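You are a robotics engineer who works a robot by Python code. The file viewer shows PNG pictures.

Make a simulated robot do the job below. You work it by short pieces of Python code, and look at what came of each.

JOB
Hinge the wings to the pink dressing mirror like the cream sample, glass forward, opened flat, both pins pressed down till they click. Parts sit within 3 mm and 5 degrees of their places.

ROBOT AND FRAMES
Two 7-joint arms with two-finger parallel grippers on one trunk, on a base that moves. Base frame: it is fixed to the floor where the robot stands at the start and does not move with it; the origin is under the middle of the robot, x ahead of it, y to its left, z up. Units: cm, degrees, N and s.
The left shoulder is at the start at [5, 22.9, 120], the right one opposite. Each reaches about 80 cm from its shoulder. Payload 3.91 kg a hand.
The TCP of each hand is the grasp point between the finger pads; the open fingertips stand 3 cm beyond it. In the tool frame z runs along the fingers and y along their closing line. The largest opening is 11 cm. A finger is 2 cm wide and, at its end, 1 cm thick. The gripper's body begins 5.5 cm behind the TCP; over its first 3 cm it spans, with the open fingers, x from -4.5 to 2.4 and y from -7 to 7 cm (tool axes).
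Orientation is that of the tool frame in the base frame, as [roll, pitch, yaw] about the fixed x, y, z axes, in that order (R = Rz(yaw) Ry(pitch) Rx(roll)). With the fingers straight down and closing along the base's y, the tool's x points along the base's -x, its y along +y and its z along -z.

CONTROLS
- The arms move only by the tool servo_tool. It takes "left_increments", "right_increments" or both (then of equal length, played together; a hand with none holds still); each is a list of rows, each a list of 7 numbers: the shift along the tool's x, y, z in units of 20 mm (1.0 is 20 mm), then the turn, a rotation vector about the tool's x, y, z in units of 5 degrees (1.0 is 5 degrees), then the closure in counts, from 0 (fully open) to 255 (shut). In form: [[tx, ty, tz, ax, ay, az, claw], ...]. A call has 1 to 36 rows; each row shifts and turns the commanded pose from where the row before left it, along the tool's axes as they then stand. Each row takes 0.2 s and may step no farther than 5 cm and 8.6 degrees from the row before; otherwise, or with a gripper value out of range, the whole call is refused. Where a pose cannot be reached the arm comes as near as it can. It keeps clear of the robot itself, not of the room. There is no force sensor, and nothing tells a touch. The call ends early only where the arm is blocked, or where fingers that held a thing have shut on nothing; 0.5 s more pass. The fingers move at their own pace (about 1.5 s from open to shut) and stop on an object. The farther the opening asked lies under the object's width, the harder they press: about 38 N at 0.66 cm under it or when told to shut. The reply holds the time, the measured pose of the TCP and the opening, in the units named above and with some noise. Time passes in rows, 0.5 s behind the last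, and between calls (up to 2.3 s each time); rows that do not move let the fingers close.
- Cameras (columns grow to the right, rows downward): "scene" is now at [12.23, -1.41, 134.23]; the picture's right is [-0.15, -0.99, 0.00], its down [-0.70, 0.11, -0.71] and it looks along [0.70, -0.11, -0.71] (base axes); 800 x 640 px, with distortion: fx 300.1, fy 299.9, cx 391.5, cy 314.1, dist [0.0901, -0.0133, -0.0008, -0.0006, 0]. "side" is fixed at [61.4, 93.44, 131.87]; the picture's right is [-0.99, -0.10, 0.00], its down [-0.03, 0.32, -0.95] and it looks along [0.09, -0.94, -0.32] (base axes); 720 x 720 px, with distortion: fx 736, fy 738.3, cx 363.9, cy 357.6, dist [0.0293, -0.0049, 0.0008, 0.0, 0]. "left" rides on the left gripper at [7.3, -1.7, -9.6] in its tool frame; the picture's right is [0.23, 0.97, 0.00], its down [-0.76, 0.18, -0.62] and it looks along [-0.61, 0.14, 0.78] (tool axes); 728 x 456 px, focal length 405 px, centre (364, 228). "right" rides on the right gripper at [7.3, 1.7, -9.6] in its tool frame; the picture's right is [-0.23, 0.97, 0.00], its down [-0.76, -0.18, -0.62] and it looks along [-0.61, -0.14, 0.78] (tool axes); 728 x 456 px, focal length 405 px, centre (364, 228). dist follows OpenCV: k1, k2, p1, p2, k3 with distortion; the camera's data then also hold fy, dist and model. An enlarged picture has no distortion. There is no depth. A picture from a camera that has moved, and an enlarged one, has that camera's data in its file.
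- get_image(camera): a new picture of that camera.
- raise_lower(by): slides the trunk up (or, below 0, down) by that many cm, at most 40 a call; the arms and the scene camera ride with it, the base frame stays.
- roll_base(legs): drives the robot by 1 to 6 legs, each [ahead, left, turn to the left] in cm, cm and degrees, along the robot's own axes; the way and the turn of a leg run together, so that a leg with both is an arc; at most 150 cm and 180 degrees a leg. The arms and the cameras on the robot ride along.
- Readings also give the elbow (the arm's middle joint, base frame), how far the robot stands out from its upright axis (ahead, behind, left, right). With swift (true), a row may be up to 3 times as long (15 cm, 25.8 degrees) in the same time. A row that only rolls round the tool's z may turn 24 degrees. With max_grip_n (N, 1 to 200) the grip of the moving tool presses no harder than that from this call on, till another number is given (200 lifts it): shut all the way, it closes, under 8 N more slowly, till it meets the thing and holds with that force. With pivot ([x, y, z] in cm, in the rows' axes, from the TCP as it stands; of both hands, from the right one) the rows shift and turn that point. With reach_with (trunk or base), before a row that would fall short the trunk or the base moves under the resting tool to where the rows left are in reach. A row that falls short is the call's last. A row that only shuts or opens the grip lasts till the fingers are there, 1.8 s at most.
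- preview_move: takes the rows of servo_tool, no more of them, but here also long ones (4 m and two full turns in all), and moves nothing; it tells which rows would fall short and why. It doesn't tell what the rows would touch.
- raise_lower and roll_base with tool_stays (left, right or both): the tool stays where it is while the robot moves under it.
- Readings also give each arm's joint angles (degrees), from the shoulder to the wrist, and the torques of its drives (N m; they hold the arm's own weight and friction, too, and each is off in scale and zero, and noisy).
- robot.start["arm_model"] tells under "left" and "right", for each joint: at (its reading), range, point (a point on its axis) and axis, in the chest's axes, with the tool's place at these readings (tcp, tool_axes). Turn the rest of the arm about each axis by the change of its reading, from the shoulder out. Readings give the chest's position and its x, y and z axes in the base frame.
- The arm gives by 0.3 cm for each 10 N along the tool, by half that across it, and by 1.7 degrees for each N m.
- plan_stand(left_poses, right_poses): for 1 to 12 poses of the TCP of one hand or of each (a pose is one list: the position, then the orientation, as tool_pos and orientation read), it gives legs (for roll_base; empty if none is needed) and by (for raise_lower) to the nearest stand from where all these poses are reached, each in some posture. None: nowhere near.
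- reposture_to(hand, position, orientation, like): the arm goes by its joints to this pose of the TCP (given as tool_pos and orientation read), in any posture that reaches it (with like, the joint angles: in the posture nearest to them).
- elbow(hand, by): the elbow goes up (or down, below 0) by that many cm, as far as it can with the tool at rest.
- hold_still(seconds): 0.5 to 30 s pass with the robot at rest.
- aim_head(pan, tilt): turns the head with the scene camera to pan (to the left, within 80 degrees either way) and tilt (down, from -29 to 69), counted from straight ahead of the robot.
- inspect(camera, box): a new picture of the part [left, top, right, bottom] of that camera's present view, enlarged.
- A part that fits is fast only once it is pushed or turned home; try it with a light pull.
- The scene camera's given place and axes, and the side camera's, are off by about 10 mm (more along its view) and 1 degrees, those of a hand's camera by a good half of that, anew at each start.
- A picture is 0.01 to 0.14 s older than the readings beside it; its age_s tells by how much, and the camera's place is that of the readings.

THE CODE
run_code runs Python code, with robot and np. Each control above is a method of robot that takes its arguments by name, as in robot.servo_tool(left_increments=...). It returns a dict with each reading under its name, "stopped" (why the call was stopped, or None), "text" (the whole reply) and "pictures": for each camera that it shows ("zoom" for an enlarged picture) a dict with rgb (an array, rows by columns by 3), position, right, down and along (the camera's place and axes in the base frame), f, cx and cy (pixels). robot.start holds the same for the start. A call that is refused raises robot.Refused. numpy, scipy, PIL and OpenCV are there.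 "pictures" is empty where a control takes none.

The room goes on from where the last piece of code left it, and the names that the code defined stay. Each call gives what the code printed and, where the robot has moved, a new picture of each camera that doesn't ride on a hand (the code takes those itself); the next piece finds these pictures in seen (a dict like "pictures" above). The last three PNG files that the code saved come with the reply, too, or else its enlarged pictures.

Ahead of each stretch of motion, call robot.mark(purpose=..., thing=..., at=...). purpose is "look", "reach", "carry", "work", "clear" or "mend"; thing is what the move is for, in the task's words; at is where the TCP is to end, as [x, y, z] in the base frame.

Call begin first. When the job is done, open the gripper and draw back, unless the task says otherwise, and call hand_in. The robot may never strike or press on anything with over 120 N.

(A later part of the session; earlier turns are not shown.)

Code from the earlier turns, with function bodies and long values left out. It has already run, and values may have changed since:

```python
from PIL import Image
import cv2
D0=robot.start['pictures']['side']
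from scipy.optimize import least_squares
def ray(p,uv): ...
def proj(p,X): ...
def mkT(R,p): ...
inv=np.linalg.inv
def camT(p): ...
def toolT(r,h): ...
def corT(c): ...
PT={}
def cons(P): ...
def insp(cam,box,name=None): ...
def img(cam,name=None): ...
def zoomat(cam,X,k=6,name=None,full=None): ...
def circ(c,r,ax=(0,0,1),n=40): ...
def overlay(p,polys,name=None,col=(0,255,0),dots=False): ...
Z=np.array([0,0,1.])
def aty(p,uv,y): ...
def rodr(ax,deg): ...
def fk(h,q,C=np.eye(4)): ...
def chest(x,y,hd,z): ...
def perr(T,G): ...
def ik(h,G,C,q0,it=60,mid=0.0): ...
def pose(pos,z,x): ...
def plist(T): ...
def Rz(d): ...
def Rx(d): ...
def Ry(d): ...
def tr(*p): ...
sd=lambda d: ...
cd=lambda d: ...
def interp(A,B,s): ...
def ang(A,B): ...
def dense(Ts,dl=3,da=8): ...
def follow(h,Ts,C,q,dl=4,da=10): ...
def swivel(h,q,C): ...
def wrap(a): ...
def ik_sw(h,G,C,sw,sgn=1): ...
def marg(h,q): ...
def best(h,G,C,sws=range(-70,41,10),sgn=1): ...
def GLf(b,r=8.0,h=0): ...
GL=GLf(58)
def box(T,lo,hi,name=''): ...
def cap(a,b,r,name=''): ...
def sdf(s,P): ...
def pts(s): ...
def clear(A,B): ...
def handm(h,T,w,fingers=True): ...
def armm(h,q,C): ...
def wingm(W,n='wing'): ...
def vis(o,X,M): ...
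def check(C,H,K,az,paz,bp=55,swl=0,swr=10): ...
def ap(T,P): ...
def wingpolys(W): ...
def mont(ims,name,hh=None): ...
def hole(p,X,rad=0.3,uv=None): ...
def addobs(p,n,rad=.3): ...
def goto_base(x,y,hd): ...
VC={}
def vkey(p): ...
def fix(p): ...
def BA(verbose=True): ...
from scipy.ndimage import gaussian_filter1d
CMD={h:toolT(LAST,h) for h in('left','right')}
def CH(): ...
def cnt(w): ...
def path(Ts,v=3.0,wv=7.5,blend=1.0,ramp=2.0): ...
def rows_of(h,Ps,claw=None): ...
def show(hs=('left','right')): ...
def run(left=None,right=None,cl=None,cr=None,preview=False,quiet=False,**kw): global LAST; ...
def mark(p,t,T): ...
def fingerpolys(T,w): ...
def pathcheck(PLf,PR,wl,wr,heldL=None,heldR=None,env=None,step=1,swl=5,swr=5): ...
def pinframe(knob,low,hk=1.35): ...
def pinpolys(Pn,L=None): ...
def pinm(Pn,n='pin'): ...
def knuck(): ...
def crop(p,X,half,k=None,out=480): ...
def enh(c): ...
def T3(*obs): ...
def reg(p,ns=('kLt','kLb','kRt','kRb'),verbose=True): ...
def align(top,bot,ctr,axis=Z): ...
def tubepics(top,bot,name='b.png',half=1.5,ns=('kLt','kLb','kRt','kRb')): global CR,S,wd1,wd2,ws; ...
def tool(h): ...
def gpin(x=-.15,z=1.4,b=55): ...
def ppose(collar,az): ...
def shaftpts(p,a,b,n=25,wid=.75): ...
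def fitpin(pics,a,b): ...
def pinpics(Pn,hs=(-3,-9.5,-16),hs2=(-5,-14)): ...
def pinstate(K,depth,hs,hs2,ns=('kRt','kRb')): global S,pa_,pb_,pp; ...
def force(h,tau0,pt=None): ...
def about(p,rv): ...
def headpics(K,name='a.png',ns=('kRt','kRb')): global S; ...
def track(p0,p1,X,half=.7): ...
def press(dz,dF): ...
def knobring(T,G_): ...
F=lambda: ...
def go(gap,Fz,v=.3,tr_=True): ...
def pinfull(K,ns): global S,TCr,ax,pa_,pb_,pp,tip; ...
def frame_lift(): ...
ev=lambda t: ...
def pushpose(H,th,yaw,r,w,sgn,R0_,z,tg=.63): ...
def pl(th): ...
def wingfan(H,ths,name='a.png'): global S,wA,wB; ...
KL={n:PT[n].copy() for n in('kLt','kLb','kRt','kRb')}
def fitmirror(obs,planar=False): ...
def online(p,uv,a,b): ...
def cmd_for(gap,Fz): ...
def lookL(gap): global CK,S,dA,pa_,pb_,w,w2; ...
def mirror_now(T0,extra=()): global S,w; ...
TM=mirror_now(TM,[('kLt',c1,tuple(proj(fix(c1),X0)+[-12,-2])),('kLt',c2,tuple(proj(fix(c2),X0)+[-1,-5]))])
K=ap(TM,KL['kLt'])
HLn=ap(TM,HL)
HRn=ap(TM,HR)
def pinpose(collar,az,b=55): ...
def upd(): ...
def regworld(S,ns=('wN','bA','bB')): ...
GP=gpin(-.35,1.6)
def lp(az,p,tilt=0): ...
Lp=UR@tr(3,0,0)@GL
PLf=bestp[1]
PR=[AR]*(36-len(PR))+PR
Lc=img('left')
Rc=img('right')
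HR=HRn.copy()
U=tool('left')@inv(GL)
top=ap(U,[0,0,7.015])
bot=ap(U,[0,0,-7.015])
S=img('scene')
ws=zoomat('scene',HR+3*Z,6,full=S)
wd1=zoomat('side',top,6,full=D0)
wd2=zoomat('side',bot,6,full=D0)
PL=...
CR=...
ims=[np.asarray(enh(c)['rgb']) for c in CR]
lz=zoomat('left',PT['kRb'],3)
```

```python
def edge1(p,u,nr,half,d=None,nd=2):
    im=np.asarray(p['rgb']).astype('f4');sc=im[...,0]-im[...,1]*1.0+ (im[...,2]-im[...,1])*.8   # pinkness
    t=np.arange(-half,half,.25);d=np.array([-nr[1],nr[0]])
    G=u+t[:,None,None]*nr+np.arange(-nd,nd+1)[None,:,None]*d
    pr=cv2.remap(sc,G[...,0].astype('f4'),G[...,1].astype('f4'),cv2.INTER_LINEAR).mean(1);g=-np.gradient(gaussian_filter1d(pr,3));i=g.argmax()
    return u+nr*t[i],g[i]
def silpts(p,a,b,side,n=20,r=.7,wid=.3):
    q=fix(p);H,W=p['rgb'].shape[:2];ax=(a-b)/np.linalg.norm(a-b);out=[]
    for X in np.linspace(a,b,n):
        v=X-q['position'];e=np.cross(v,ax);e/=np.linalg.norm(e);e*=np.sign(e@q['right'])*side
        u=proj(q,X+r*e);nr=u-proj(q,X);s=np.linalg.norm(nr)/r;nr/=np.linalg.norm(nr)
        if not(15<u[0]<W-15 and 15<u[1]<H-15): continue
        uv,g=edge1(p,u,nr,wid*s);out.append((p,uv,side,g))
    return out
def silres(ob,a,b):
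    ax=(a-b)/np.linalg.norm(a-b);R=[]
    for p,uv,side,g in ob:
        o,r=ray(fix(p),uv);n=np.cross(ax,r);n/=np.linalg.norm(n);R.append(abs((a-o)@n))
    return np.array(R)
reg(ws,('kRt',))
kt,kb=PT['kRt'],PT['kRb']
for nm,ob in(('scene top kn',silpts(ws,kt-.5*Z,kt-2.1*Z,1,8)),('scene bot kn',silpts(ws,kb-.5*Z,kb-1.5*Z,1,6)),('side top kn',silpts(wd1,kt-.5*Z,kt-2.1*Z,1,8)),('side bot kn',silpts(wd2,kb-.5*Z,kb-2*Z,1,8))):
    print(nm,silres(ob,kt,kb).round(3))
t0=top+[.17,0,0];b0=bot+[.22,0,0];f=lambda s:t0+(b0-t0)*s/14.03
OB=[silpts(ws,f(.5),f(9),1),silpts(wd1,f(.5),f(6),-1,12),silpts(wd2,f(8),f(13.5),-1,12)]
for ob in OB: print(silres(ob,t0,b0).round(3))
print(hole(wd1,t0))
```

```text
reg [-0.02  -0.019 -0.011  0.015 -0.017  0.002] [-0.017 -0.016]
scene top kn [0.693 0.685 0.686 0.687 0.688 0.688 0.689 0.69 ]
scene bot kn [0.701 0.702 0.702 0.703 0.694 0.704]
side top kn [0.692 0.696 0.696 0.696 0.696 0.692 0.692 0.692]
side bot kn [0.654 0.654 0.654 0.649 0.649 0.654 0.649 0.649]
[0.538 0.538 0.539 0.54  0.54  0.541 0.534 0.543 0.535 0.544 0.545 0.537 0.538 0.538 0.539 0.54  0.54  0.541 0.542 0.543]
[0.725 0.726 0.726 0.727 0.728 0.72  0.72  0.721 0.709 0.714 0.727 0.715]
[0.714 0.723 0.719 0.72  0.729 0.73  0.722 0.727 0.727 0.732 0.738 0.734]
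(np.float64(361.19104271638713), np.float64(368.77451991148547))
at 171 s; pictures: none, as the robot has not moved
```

```python
def rimres(p,uv,c,ax,r=.7):
    o,d=ray(fix(p),uv);X=o+d*((c-o)@ax)/(d@ax);return np.linalg.norm(X-c)-r
def lowrim(p,c,angs,r=.7,wid=.25):
    """edge points on the near lower rim of a cylinder end"""
    q=fix(p);v=q['position']-c;a0=np.degrees(np.arctan2(v[1],v[0]));out=[]
    for a in angs:
        X=c+r*ev(a0+a);u=proj(q,X);nr=proj(q,X-Z)-u;s=np.linalg.norm(nr);nr/=s
        uv,g=edge1(p,u,nr,wid*s,nd=1);out.append(-(uv-u)@nr/s)
    return np.array(out)
def fittube(OB,pts,t0,b0):
    def tb(x):
        a=x[:3];ax=np.r_[x[3:5],1];ax/=np.linalg.norm(ax);return a,a-14.03*ax,ax
    def res(x):
        a,b,ax=tb(x);R=[(silres(ob,a,b)-.693)/np.sqrt(len(ob))*2 for ob in OB]
        for p,uv in pts: R.append((proj(fix(p),a)-uv)/(p['f']/np.linalg.norm(a-p['position'])))
        return np.concatenate(R)
    s=least_squares(res,np.r_[t0,0,0]);print('rms',np.sqrt((s.fun**2).sum()).round(3));return tb(s.x)
PT['kRb']=PT['kRb']+[.04,-.005,0];kb=PT['kRb']
t1,b1,ax1=fittube(OB,[(CR[3],(230.5,238.5))],t0,b0);print(t1,b1,np.degrees(ax1))
print('scene rim',[round(rimres(CR[0],uv,t1,ax1),3) for uv in((262,174),(310,210),(283,251))])
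print('tube bottom dz (side)',lowrim(wd2,b1,[-50,-35,-20,-5,10,25]).round(3))
print('top knuckle underside dz (side)',lowrim(wd1,kt-2.48*Z,[20,30,40,50]).round(3),'scene',lowrim(ws,kt-2.48*Z,[0,10,20,30,40,50]).round(3))
print('bottom knuckle top rim side',[round(rimres(CR[5],uv,kb,Z),3) for uv in((1215-960,642-480),(1336-960,710-480),(1228-960,795-480))],'scene',[round(rimres(CR[2],uv,kb,Z),3) for uv in((1310-960,241),(1383-960,287),(1333-960,343))])
print('tube top rim side',[round(rimres(CR[3],uv,t1,ax1),3) for uv in((245,657-480),(85,732-480),(215,780-480))])
```

```text
rms 0.018
[87.286 25.894 99.356] [87.294 25.762 85.327] [-0.035  0.542 57.293]
scene rim [np.float64(0.001), np.float64(0.015), np.float64(0.015)]
tube bottom dz (side) [-0.011 -0.005 -0.01  -0.01  -0.01  -0.005]
top knuckle underside dz (side) [0.017 0.017 0.016 0.016] scene [0.008 0.007 0.007 0.007 0.007 0.007]
bottom knuckle top rim side [np.float64(-0.016), np.float64(0.003), np.float64(0.046)] scene [np.float64(0.019), np.float64(0.021), np.float64(0.012)]
tube top rim side [np.float64(0.023), np.float64(0.008), np.float64(0.01)]
at 171 s; pictures: none, as the robot has not moved
```

```python
K=PT['kRt'].copy();AXH=(kt-kb)/np.linalg.norm(kt-kb);HC=kb+AXH*(92.29-kb[2]);print(HC,AXH)
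Pn=tool('right')@inv(GP);print(Pn[:3,3],Pn[:3,2])
pp=pinpics(Pn)
ims=[cv2.resize(overlay(p,[ap(Pn,[[0,0,0],[0,0,-18.5]])]),(480,480 if p['cam']=='side' else 384)) for p in pp]
mont(ims[:3],'a.png');mont(ims[3:],'b.png')
tp=T3((ws,(332.5,130.5)),(wd1,(180,139.5)));print(tp)
```

```text
[90.079 25.641 92.29 ] [-0.001  0.     1.   ]
[ 89.949  25.556 121.77 ] [ 0.002 -0.003  1.   ]
(array([ 89.98 ,  25.687, 103.272]), array([0.003, 0.003]))
at 171 s; pictures: a.png, b.png
```

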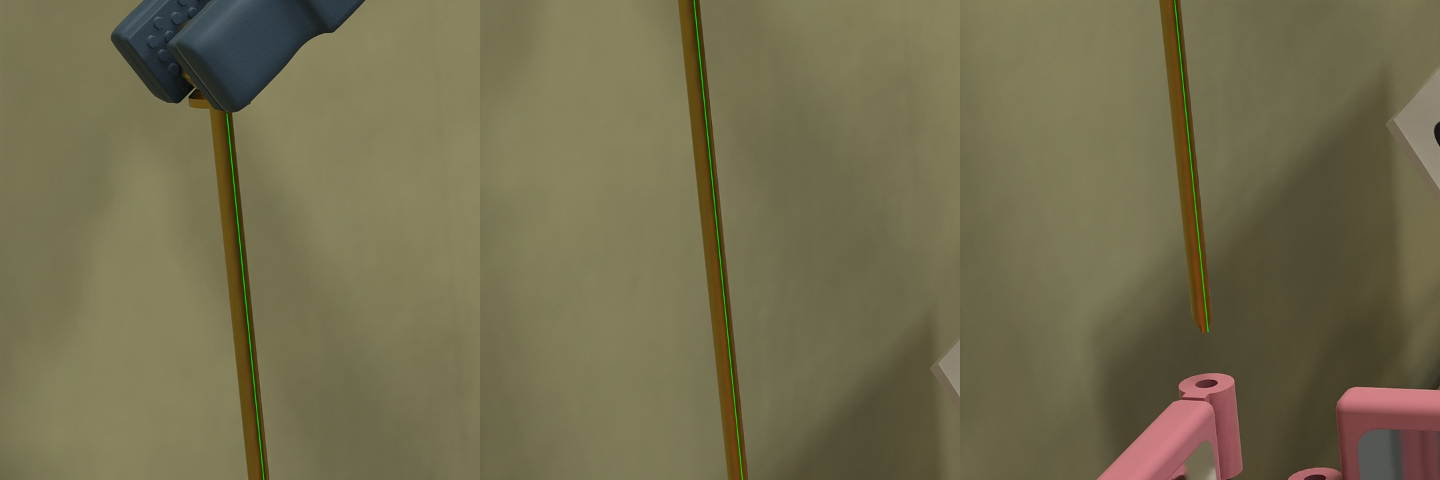

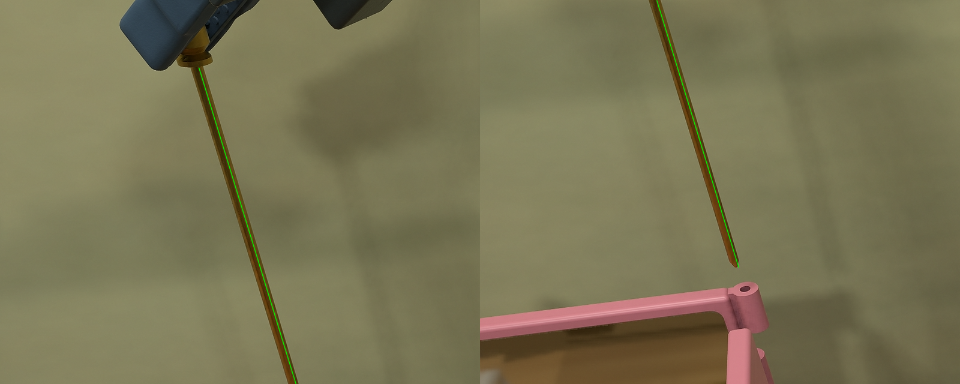

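```python
pa_,pb_=fitpin(pp,ap(Pn,[0,0,-1.]),ap(Pn,[0,0,-17.7]));axp=(pa_-pb_)/np.linalg.norm(pa_-pb_);print(pa_-K,pb_-K,np.degrees(axp[:2]))
tip=pb_+axp*(tp[0][2]-pb_[2]);print(tip-K)
TR=align(tip+18.5*axp,tip,K+(0.9+9.25)*AXH,AXH)@CMD['right']
TL=align(t1,b1,HC+1.65*ev(180),AXH)@CMD['left']
print((TR-CMD['right'])[:3,3],(TL-CMD['left'])[:3,3],ang(TR,CMD['right']),ang(TL,CMD['left']))
GT=inv(tool('left'));TUB=(ap(GT,t1),ap(GT,b1));GT=inv(tool('right'));PIN=(ap(GT,tip+18.5*axp),ap(GT,tip))
print('cmd-tool',(CMD['left']-tool('left'))[:3,3],(CMD['right']-tool('right'))[:3,3])
```

```text
scene 38 med res 0.002 width 0.51
side 42 med res 0.001 width 0.52
[-0.018  0.012 18.948] [-0.103  0.094  2.248] [ 0.292 -0.281]
[-0.107  0.098  1.45 ]
[-0.032  0.014 -0.549] [ 1.139 -0.186 -0.059] 0.4819775065016842 0.5216928553789449
cmd-tool [-0.064  0.05  -0.057] [-0.035 -0.057  0.052]
at 171 s; pictures: none, as the robot has not moved
```

```python
mark('carry','second wing',TL)
run(left=path([CMD['left'],TL],v=.4),right=path([CMD['right'],TR],v=.2))
def tubenow(show_=True):
    global S,ws,wd1,wd2,OB,CR,t1,b1,ax1
    Tl=tool('left');t0,b0=ap(Tl,TUB[0]),ap(Tl,TUB[1]);print('pred',t0,b0)
    old=VC[vkey(ws)];S=img('scene');VC.setdefault(vkey(S),old)
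    ws=zoomat('scene',HR+3*Z,6,full=S);wd1=zoomat('side',t0,6,full=D0);wd2=zoomat('side',b0,6,full=D0)
    print('knuckle px scene',np.array(hole(ws,kt))-proj(fix(ws),kt),'side',np.array(hole(wd1,kt))-proj(fix(wd1),kt))
    CR=[crop(ws,t0,2.),crop(ws,t0-5*Z,2.),crop(ws,kb,2.),crop(wd1,t0+.3*(kt-t0)*[1,1,0],1.6),crop(wd2,(b0+kb)/2,1.6),crop(zoomat('left',kb,5),kb,1.6)]
    PL=[circ(t0,.7),circ(b0,.7)]
    ims=[overlay(enh(c),PL,dots=True) if show_ else np.asarray(enh(c)['rgb']) for c in CR]
    Image.fromarray(np.vstack([np.hstack(ims[:3]),np.hstack(ims[3:])])).save('a.png');return t0,b0
t0,b0=tubenow()
```

```text
left pos [80.12 25.54 92.22] meas-cmd [-0.076  0.026  0.045] [ 0.413 -0.497  0.006] w 1.15 
   q [64.7, 33.6, -92.9, 104.7, 5.3, -75.6, 93.0] sw -6 tau [13.9, 0.32, 6.4, 2.56, -1.12, -0.1, 0.03]
right pos [ 89.27  24.51 124.01] meas-cmd [ 0.021 -0.089  0.233] [ 0.081  0.    -0.013] w 1.47 
   q [90.1, -5.3, -48.5, 46.0, -106.5, 65.2, -16.4] sw -39 tau [17.34, 1.51, 3.35, 2.4, 0.44, -0.95, 0.0]
t 172.3 stopped None chest [24.06, 18.19, 120.09]
pred [88.297 25.59  99.48 ] [88.439 25.697 85.452]
knuckle px scene [-0.266 -0.149] side [-0.497 -0.463]
at 172 s; pictures: scene, side, a.png
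```

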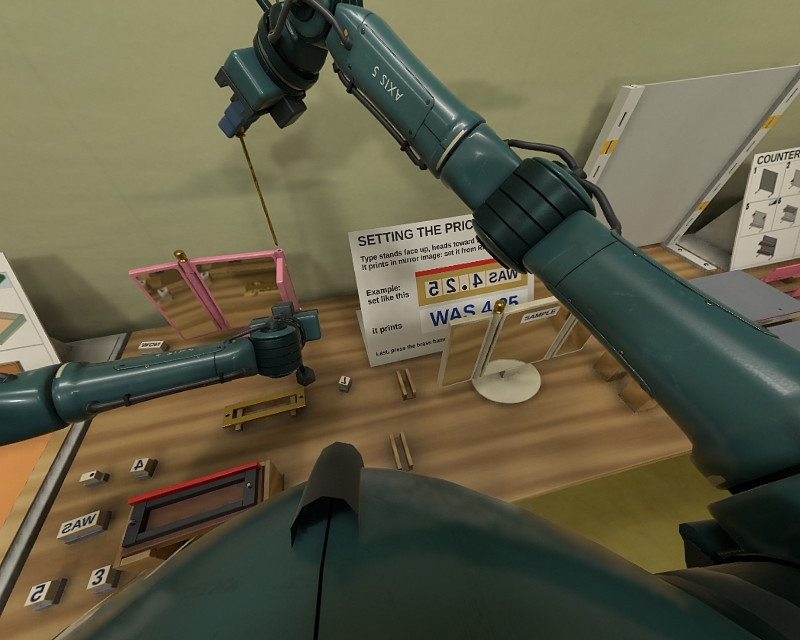

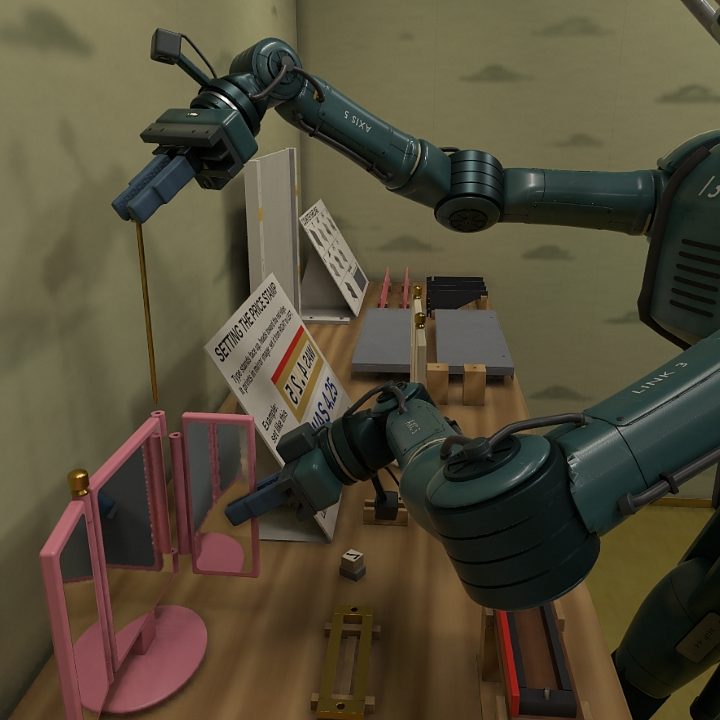

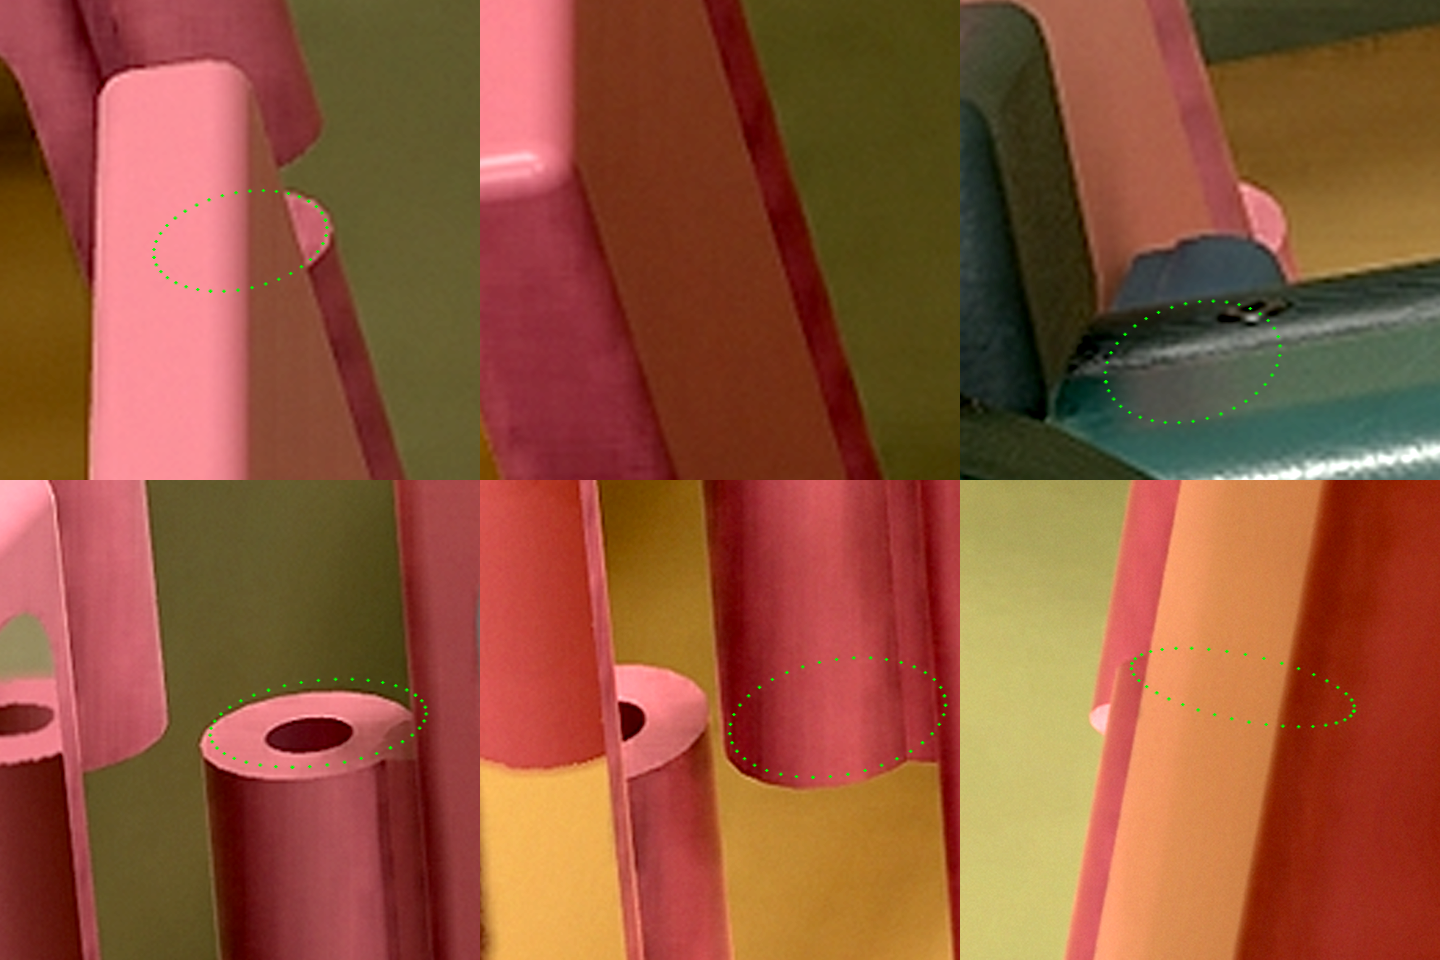

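```python
def refit(t0,b0,pts):
    global OB,t1,b1,ax1
    f=lambda s:t0+(b0-t0)*s/14.03
    OB=[silpts(ws,f(.5),f(9.),1),silpts(wd1,f(.5),f(6),-1,12,wid=.2),silpts(wd2,f(8),f(13.),-1,12,wid=.2)]
    t1,b1,ax1=fittube(OB,pts,t0,b0);print(t1,b1,np.degrees(ax1[:2]))
    print('tube bottom dz (side)',lowrim(wd2,b1,[-50,-35,-20,-5,10,25]).round(3))
refit(t0+[.06,0,-.08],b0+[.05,0,-.08],[(CR[3],(309.5,735-480))])
print('scene rim',[round(rimres(CR[0],uv,t1,ax1),3) for uv in((287,196),(333,232),(310,269))])
for i in range(5):
    Tl=tool('left');print(ap(Tl,TUB[0]),ap(Tl,TUB[1]))
```

```text
rms 0.02
[88.371 25.57  99.375] [88.507 25.663 85.346] [-0.554 -0.38 ]
tube bottom dz (side) [-0.    -0.005 -0.011 -0.005 -0.011 -0.011]
scene rim [np.float64(0.001), np.float64(0.007), np.float64(-0.005)]
[88.297 25.59  99.48 ] [88.439 25.697 85.452]
[88.297 25.59  99.48 ] [88.439 25.697 85.452]
[88.297 25.59  99.48 ] [88.439 25.697 85.452]
[88.297 25.59  99.48 ] [88.439 25.697 85.452]
[88.297 25.59  99.48 ] [88.439 25.697 85.452]
at 172 s; pictures: none, as the robot has not moved
```

```python
def tubecmd(db,dt,zb,base):
    b=kb+db*ev(180);b[2]=zb;t=kb+AXH*14.03+dt*ev(180);a=(t-b);a[2]=14.03;a/=np.linalg.norm(a)
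    return align(t1,b1,b+7.015*a,a)@base
B0=CMD['left'].copy()
W1=tubecmd(1.12,1.64,85.37,B0);W2=tubecmd(1.05,1.54,85.18,B0);W3=tubecmd(.75,.8,85.2,B0)
mark('carry','second wing',W3)
run(left=path([B0,W1,W2,W3],v=.13,wv=.5,blend=.4,ramp=1))
t0,b0=tubenow()
```

```text
left pos [80.81 25.45 92.05] meas-cmd [-0.25  -0.088 -0.019] [ 0.396 -0.663  0.231] w 1.15 
   q [65.7, 33.1, -93.5, 102.9, 6.1, -74.0, 93.6] sw -6 tau [13.33, 0.28, 5.89, 1.7, -0.8, 0.01, 0.01]
t 174.7 stopped None chest [24.03, 18.19, 120.08]
pred [89.116 25.628 99.241] [89.224 25.593 85.212]
knuckle px scene [-0.332 -0.184] side [-0.355 -0.381]
at 175 s; pictures: scene, side, a.png
```

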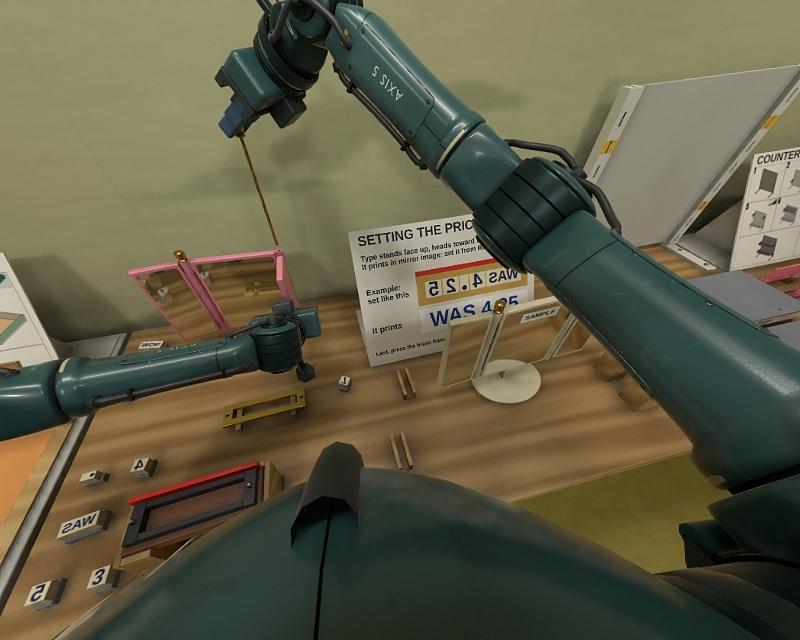

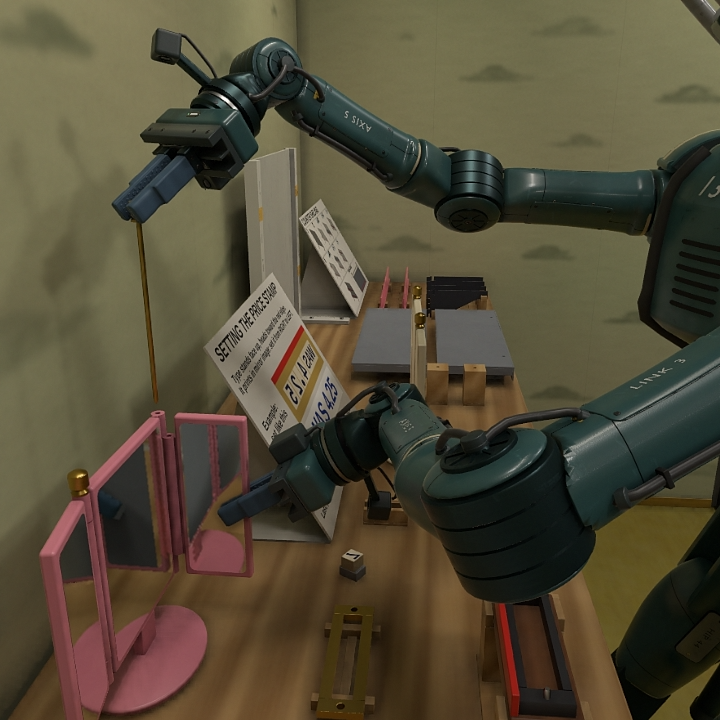

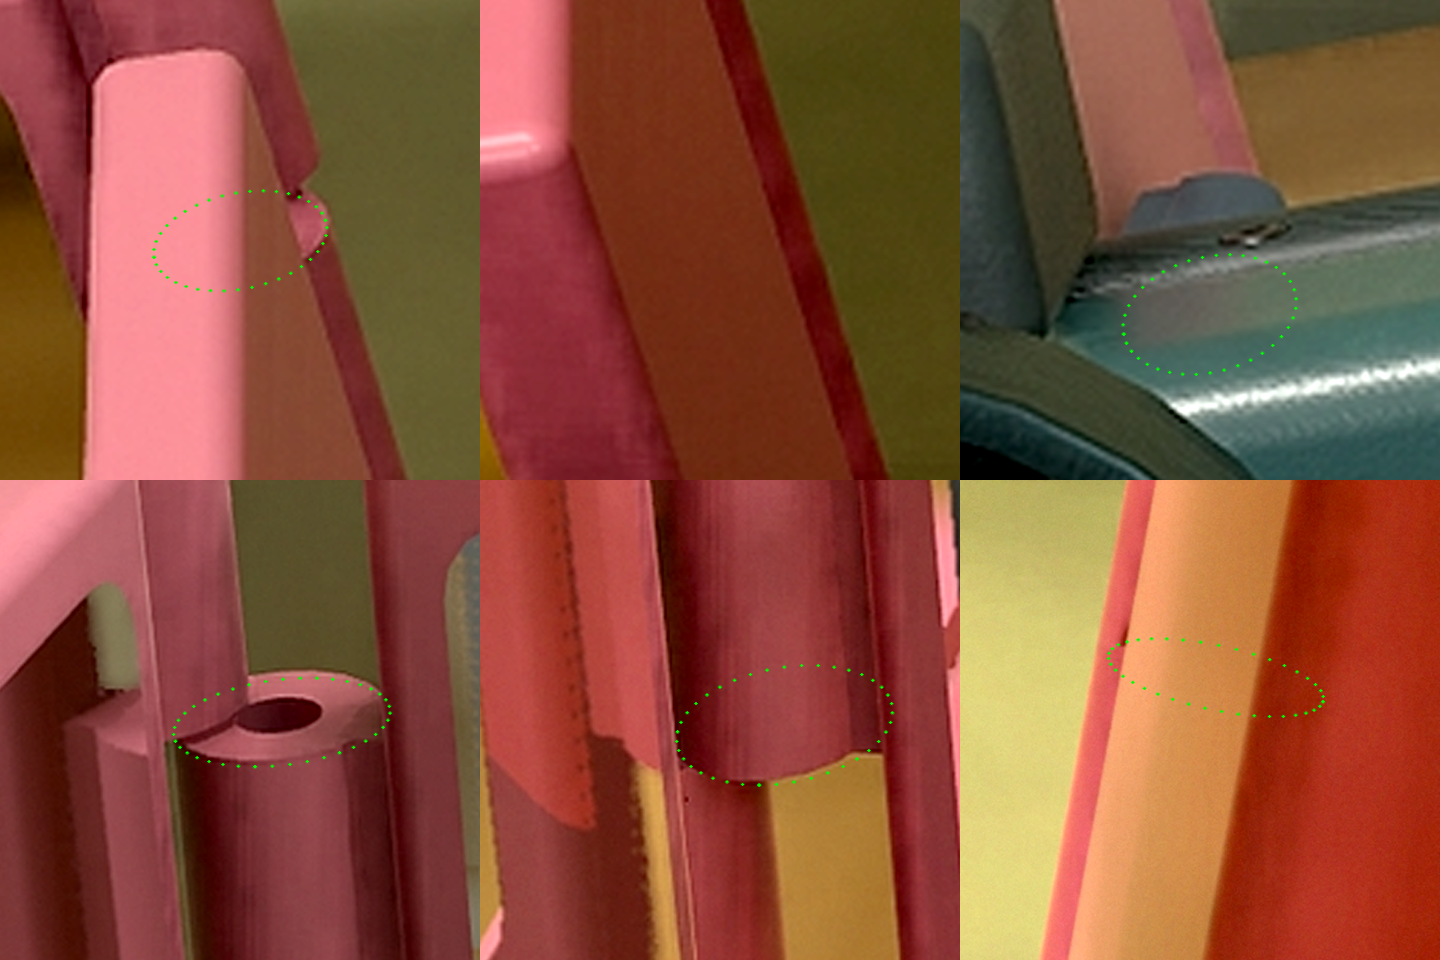

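```python
f=lambda s:t0+(b0-t0)*s/14.03
OB=[silpts(ws,f(.6),f(9.),1,wid=.2),silpts(wd1,f(.8),f(6),-1,12,wid=.08),silpts(wd2,f(8),f(11.),-1,12,wid=.08)]
t1,b1,ax1=fittube(OB,[(CR[3],(278,715.5-480))],t0,b0);print(t1,b1,np.degrees(ax1[:2]))
print('tube bottom dz (side)',lowrim(wd2,b1,[20,25,30,35,40]).round(3))
B0=CMD['left'].copy();TL=align(t1,b1,HC-.005*Z,AXH)@B0;print((TL-B0)[:3,3],ang(TL,B0))
```

```text
rms 0.033
[89.143 25.604 99.273] [89.155 25.574 85.243] [-0.047  0.124]
tube bottom dz (side) [ 0.053  0.063  0.063  0.031 -0.007]
[0.93  0.052 0.022] 0.10787699224091907
at 175 s; pictures: none, as the robot has not moved
```

```python
for ob in OB: print(silres(ob,t0,b0).round(3))
cs=[crop(wd1,f(2.5),1.2),crop(wd2,f(9),1.2),crop(wd2,f(13.6),1.2)]
PL=[circ(f(2.5),.7),circ(f(9),.7),circ(b0,.7)]
mont([overlay(enh(c),PL,dots=True) for c in cs],'a.png')
```

```text
[0.716 0.717 0.718 0.719 0.72  0.713 0.723 0.715 0.716 0.717 0.718 0.711 0.712 0.713 0.714 0.706 0.707 0.708 0.709 0.71 ]
[0.7   0.696 0.705 0.701 0.696 0.697 0.692 0.688 0.65  0.684 0.676 0.642]
[0.646 0.642 0.655 0.664 0.651 0.655 0.642 0.651 0.646 0.651 0.66  0.646]
at 175 s; pictures: a.png
```

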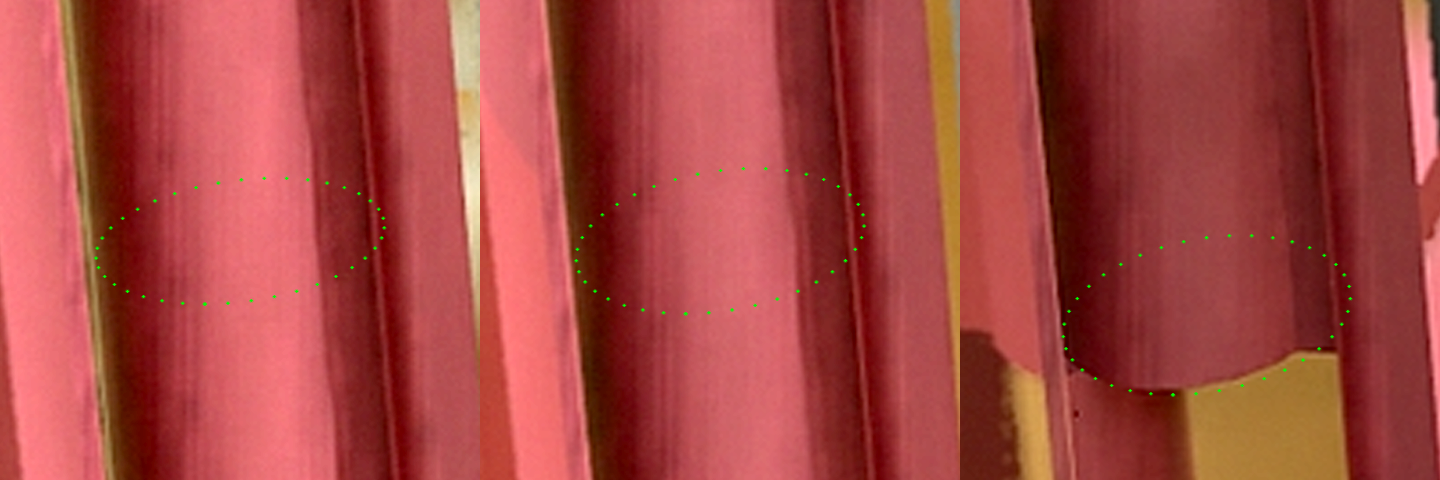

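```python
def platelean(t0,b0):
    a=(t0-b0)/14.03;P=lambda r,t,h:(t0+b0)/2+h*a+r*ev(180)+t*ev(90)
    ot=silpts(wd1,P(1.2,-.2,7.9),P(1.2,-.2,8.9),-1,8,r=.3,wid=.25);ob=silpts(wd2,P(1.2,-.2,-7.9),P(1.2,-.2,-8.9),-1,8,r=.3,wid=.25)
    it,ib=[np.median(silres(o,P(1.2,-.2,9),P(1.2,-.2,-9))) for o in(ot,ob)]
    w1=zoomat('side',P(8,0,7),6,full=D0);w2=zoomat('side',P(8,0,-7),6,full=D0)
    ot=silpts(w1,P(8.1,.2,7.),P(8.1,.2,8.9),1,8,r=.3,wid=.3);ob=silpts(w2,P(8.1,.2,-7.),P(8.1,.2,-8.9),1,8,r=.3,wid=.3)
    et,eb=[np.median(silres(o,P(8.1,.2,9),P(8.1,.2,-9))) for o in(ot,ob)]
    print('inner edge top/bot %.3f %.3f  outer %.3f %.3f'%(it,ib,et,eb),'-> foot further in than model by %.3f / %.3f'%((ib-it)*14/16.8,(et-eb)*14/16))
platelean(t0,b0)
```

```text
inner edge top/bot 0.529 0.122  outer 0.388 0.357 -> foot further in than model by -0.339 / 0.028
at 175 s; pictures: 563_zoom.png, 564_zoom.png
```

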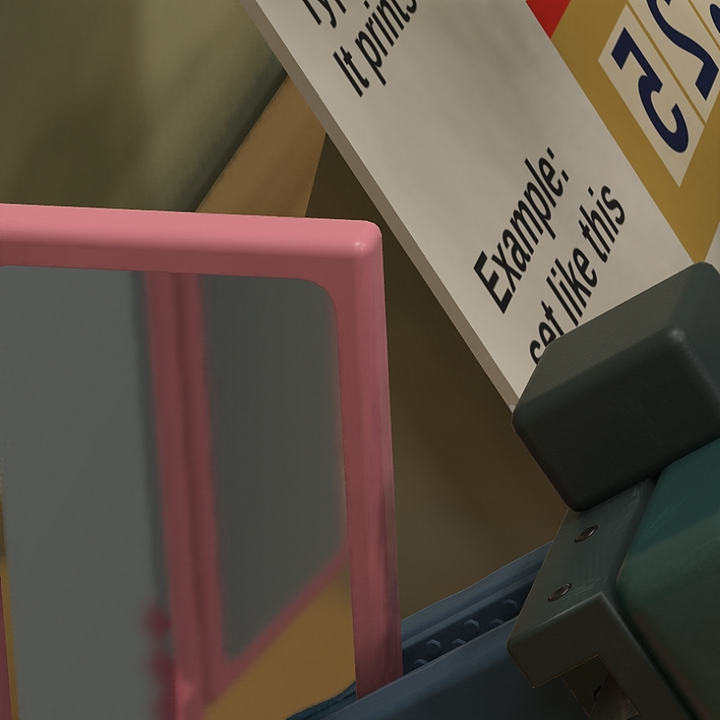

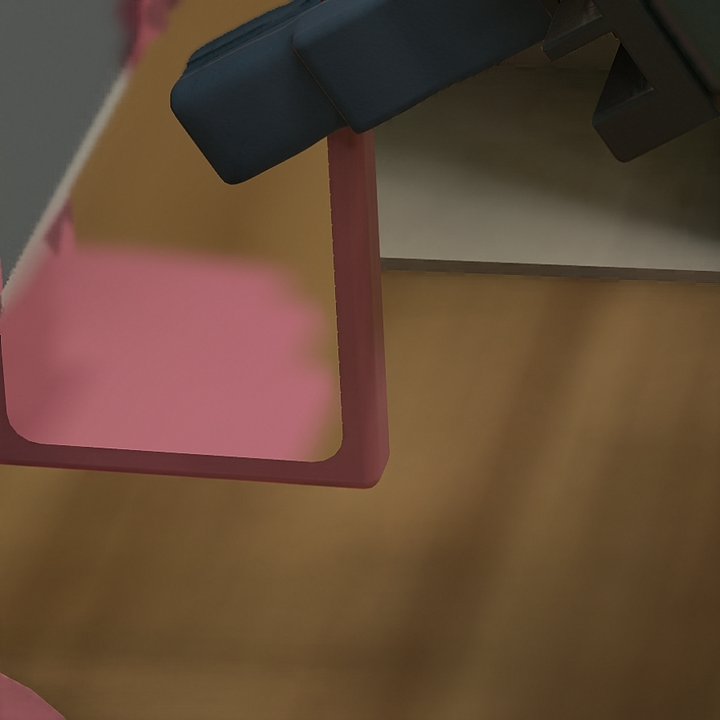

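```python
def platelean(t0,b0):
    a=(t0-b0)/14.03;P=lambda r,t,h:(t0+b0)/2+h*a+r*ev(180)+t*ev(90)
    ot=silpts(wd1,P(1.2,.2,7.9),P(1.2,.2,8.9),-1,8,r=.3,wid=.2);ob=silpts(wd2,P(1.2,.2,-7.9),P(1.2,.2,-8.9),-1,8,r=.3,wid=.2)
    it,ib=[np.median(silres(o,P(1.2,.2,9),P(1.2,.2,-9))) for o in(ot,ob)]
    w1=zoomat('side',P(8,0,7),6,full=D0);w2=zoomat('side',P(8,0,-7),6,full=D0)
    ot=silpts(w1,P(8.1,-.2,5.),P(8.1,-.2,7.9),1,8,r=.3,wid=.25);ob=silpts(w2,P(8.1,-.2,-7.),P(8.1,-.2,-8.9),1,8,r=.3,wid=.25)
    et,eb=[np.median(silres(o,P(8.1,-.2,9),P(8.1,-.2,-9))) for o in(ot,ob)]
    print('inner edge top/bot %.3f %.3f  outer %.3f %.3f'%(it,ib,et,eb),'-> foot further in than model by %.3f / %.3f'%((ib-it)*14/16.8,(et-eb)*14/14.4))
    PL=[[P(1.2,.2,h)+.3*ev(20)] for h in np.arange(-9,9.1,.3)]
    mont([overlay(enh(crop(p,X,1.2)),PL) for p,X in((wd1,P(.9,0,8)),(wd2,P(.9,0,-8)))],'b.png')
platelean(t0,b0)
```

```text
inner edge top/bot 0.393 0.433  outer 0.277 0.250 -> foot further in than model by 0.034 / 0.027
at 175 s; pictures: b.png
```

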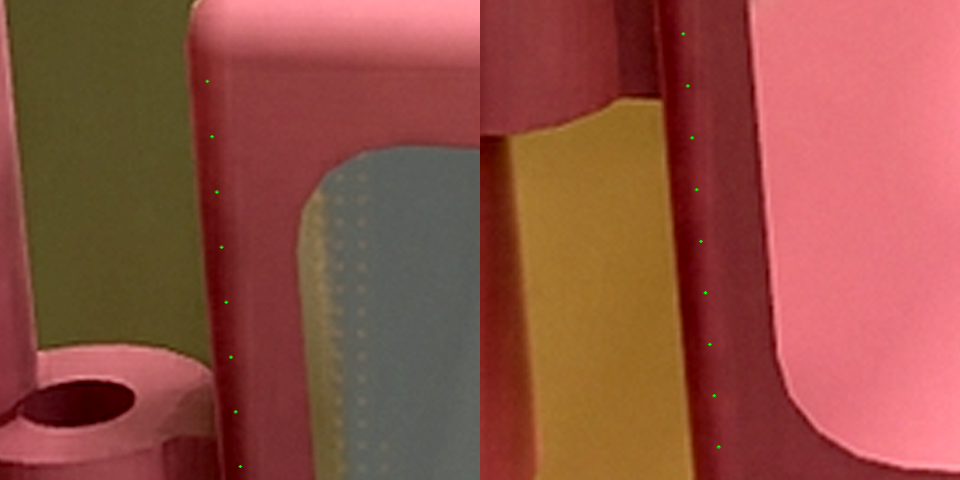

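```python
b1=np.array([89.27,25.58,85.243]);TL=align(t1,b1,HC-.005*Z,AXH)@B0
Tl=inv(tool('left'));TUB=(ap(Tl,t1),ap(Tl,b1+[.015,0,0]))
mark('carry','second wing',TL)
run(left=path([B0,TL],v=.22,ramp=1))
t0,b0=tubenow(False);platelean(t0,b0)
```

```text
left pos [81.74 25.56 92.18] meas-cmd [-0.191 -0.027  0.022] [ 0.37  -0.499 -0.089] w 1.15 
   q [66.2, 32.7, -93.0, 101.1, 7.6, -72.7, 92.4] sw -5 tau [13.53, 0.08, 6.41, 2.15, -1.26, 0.01, -0.01]
t 176.2 stopped None chest [24.06, 18.19, 120.07]
pred [90.226 25.677 99.236] [90.22  25.697 85.206]
knuckle px scene [-0.292 -0.264] side [-0.25  -0.387]
inner edge top/bot 0.338 0.301  outer 0.350 0.386 -> foot further in than model by -0.031 / -0.035
at 176 s; pictures: scene, side, a.png, b.png
```

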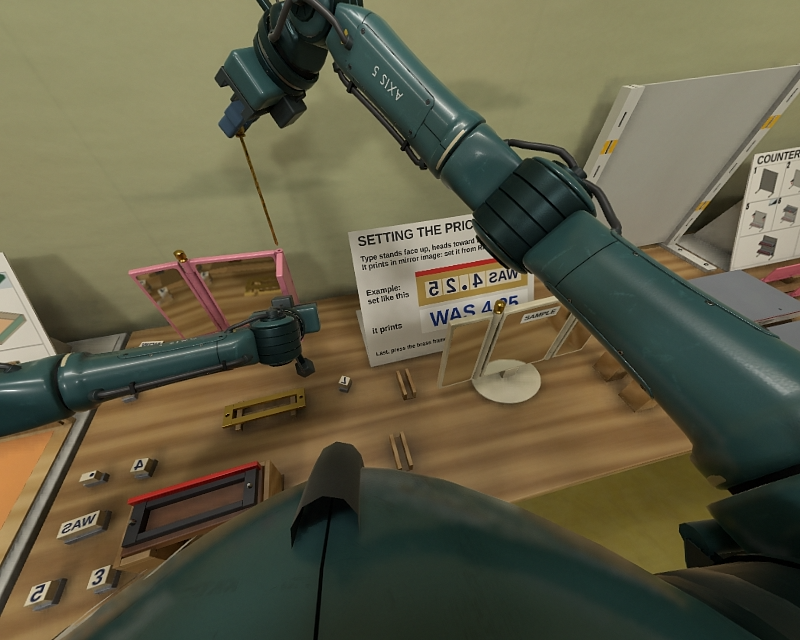

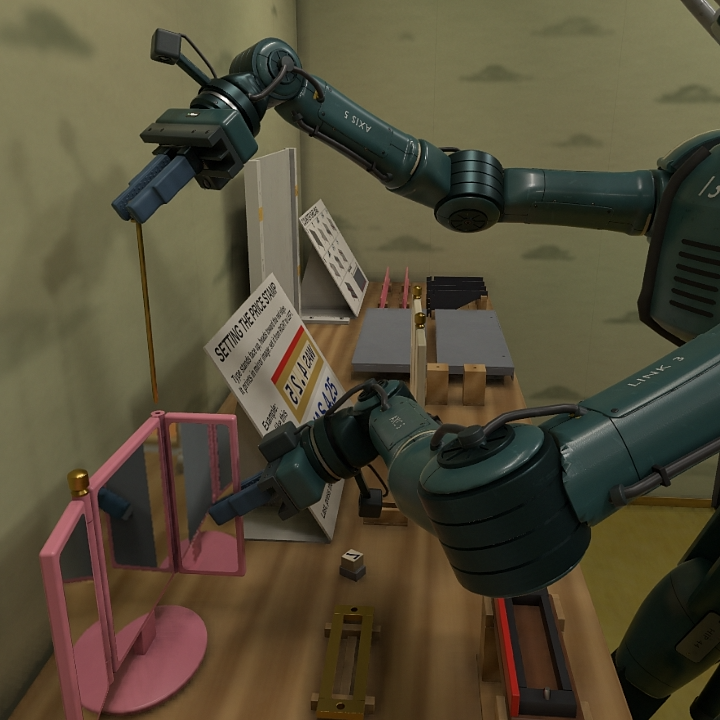

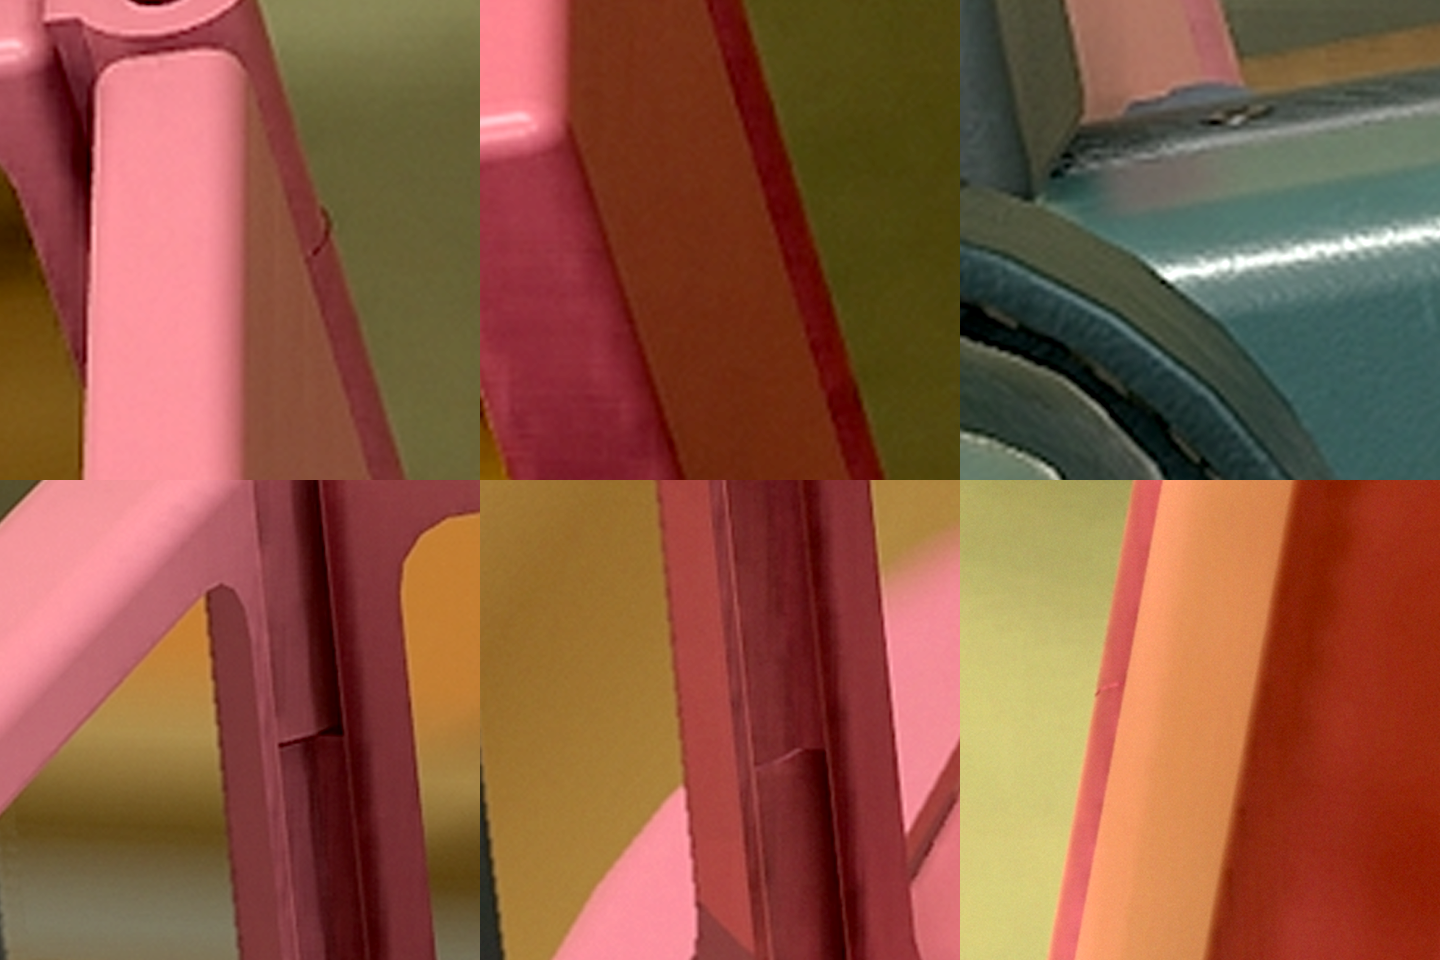

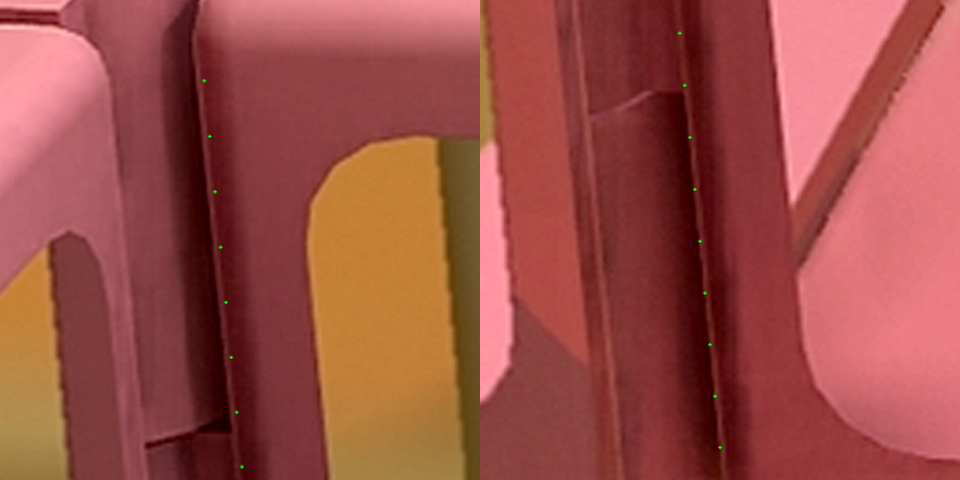

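```python
def pinnow(show_=True):
    global pp,pa_,pb_,axp,tip,Pc
    Tr=tool('right');a,b=ap(Tr,PIN[0]),ap(Tr,PIN[1]);Pn=tr(a);pp=pinpics(Pn)
    pa_,pb_=fitpin(pp,a-1.*Z,b+.8*Z);axp=(pa_-pb_)/np.linalg.norm(pa_-pb_);tip=pb_-.8*axp
    print('pred tip',b-K,'fit tip',tip-K,'lean',np.degrees(axp[:2]))
    Pc=[crop(p,(tip+K)/2,1.3) for p in(pp[2],pp[4])];mont([overlay(enh(c),[circ(tip,.08,n=12)],dots=True) for c in Pc],'c.png')
pinnow()
```

```text
scene 39 med res 0.002 width 0.51
side 42 med res 0.001 width 0.52
pred tip [0.003 0.154 1.126] fit tip [0.072 0.074 1.126] lean [-0.21  -0.168]
at 176 s; pictures: c.png
```

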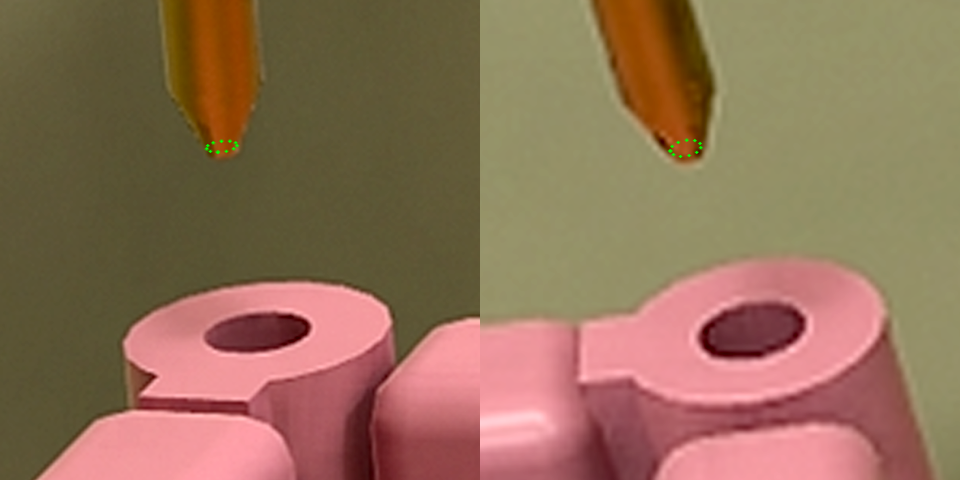

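```python
tip=tip-.035*Z
TR=align(tip+18.5*axp,tip,K+(0.25+9.25)*AXH,AXH)@CMD['right']
ta,tb_=kb+14.04*AXH,kb+.01*AXH
TL=align(ta+[.12,-.02,0],tb_+[.08,-.02,0],(ta+tb_)/2,AXH)@CMD['left']
mark('carry','second pin',TR)
run(left=path([CMD['left'],TL],v=.05,ramp=1),right=path([CMD['right'],TR],v=.25,ramp=1))
t0,b0=tubenow(False);platelean(t0,b0);pinnow()
```

```text
left pos [81.74 25.52 92.18] meas-cmd [-0.091 -0.087  0.046] [ 0.425 -0.535  0.197] w 1.15 
   q [66.0, 32.8, -93.0, 101.3, 7.2, -72.7, 92.6] sw -6 tau [13.1, 0.7, 5.9, 1.91, -0.94, -0.16, -0.04]
right pos [ 89.07  24.72 123.16] meas-cmd [-0.152  0.125  0.219] [ 0.271 -0.127 -0.013] w 1.46 
   q [89.0, -4.9, -48.9, 47.2, -106.8, 64.6, -16.0] sw -39 tau [17.3, 1.18, 3.39, 1.75, 0.41, -1.05, -0.01]
t 177.5 stopped None chest [24.05, 18.18, 120.08]
pred [90.044 25.596 99.277] [90.1   25.624 85.247]
knuckle px scene [ -1.37  -13.409] side [-4.429 -0.412]
inner edge top/bot 0.454 0.390  outer 0.245 0.295 -> foot further in than model by -0.053 / -0.049
scene 39 med res 0.001 width 0.51
side 42 med res 0.001 width 0.52
pred tip [-0.08   0.239  0.396] fit tip [0.03  0.147 0.396] lean [-0.233 -0.167]
at 178 s; pictures: scene, side, a.png, b.png, c.png
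```

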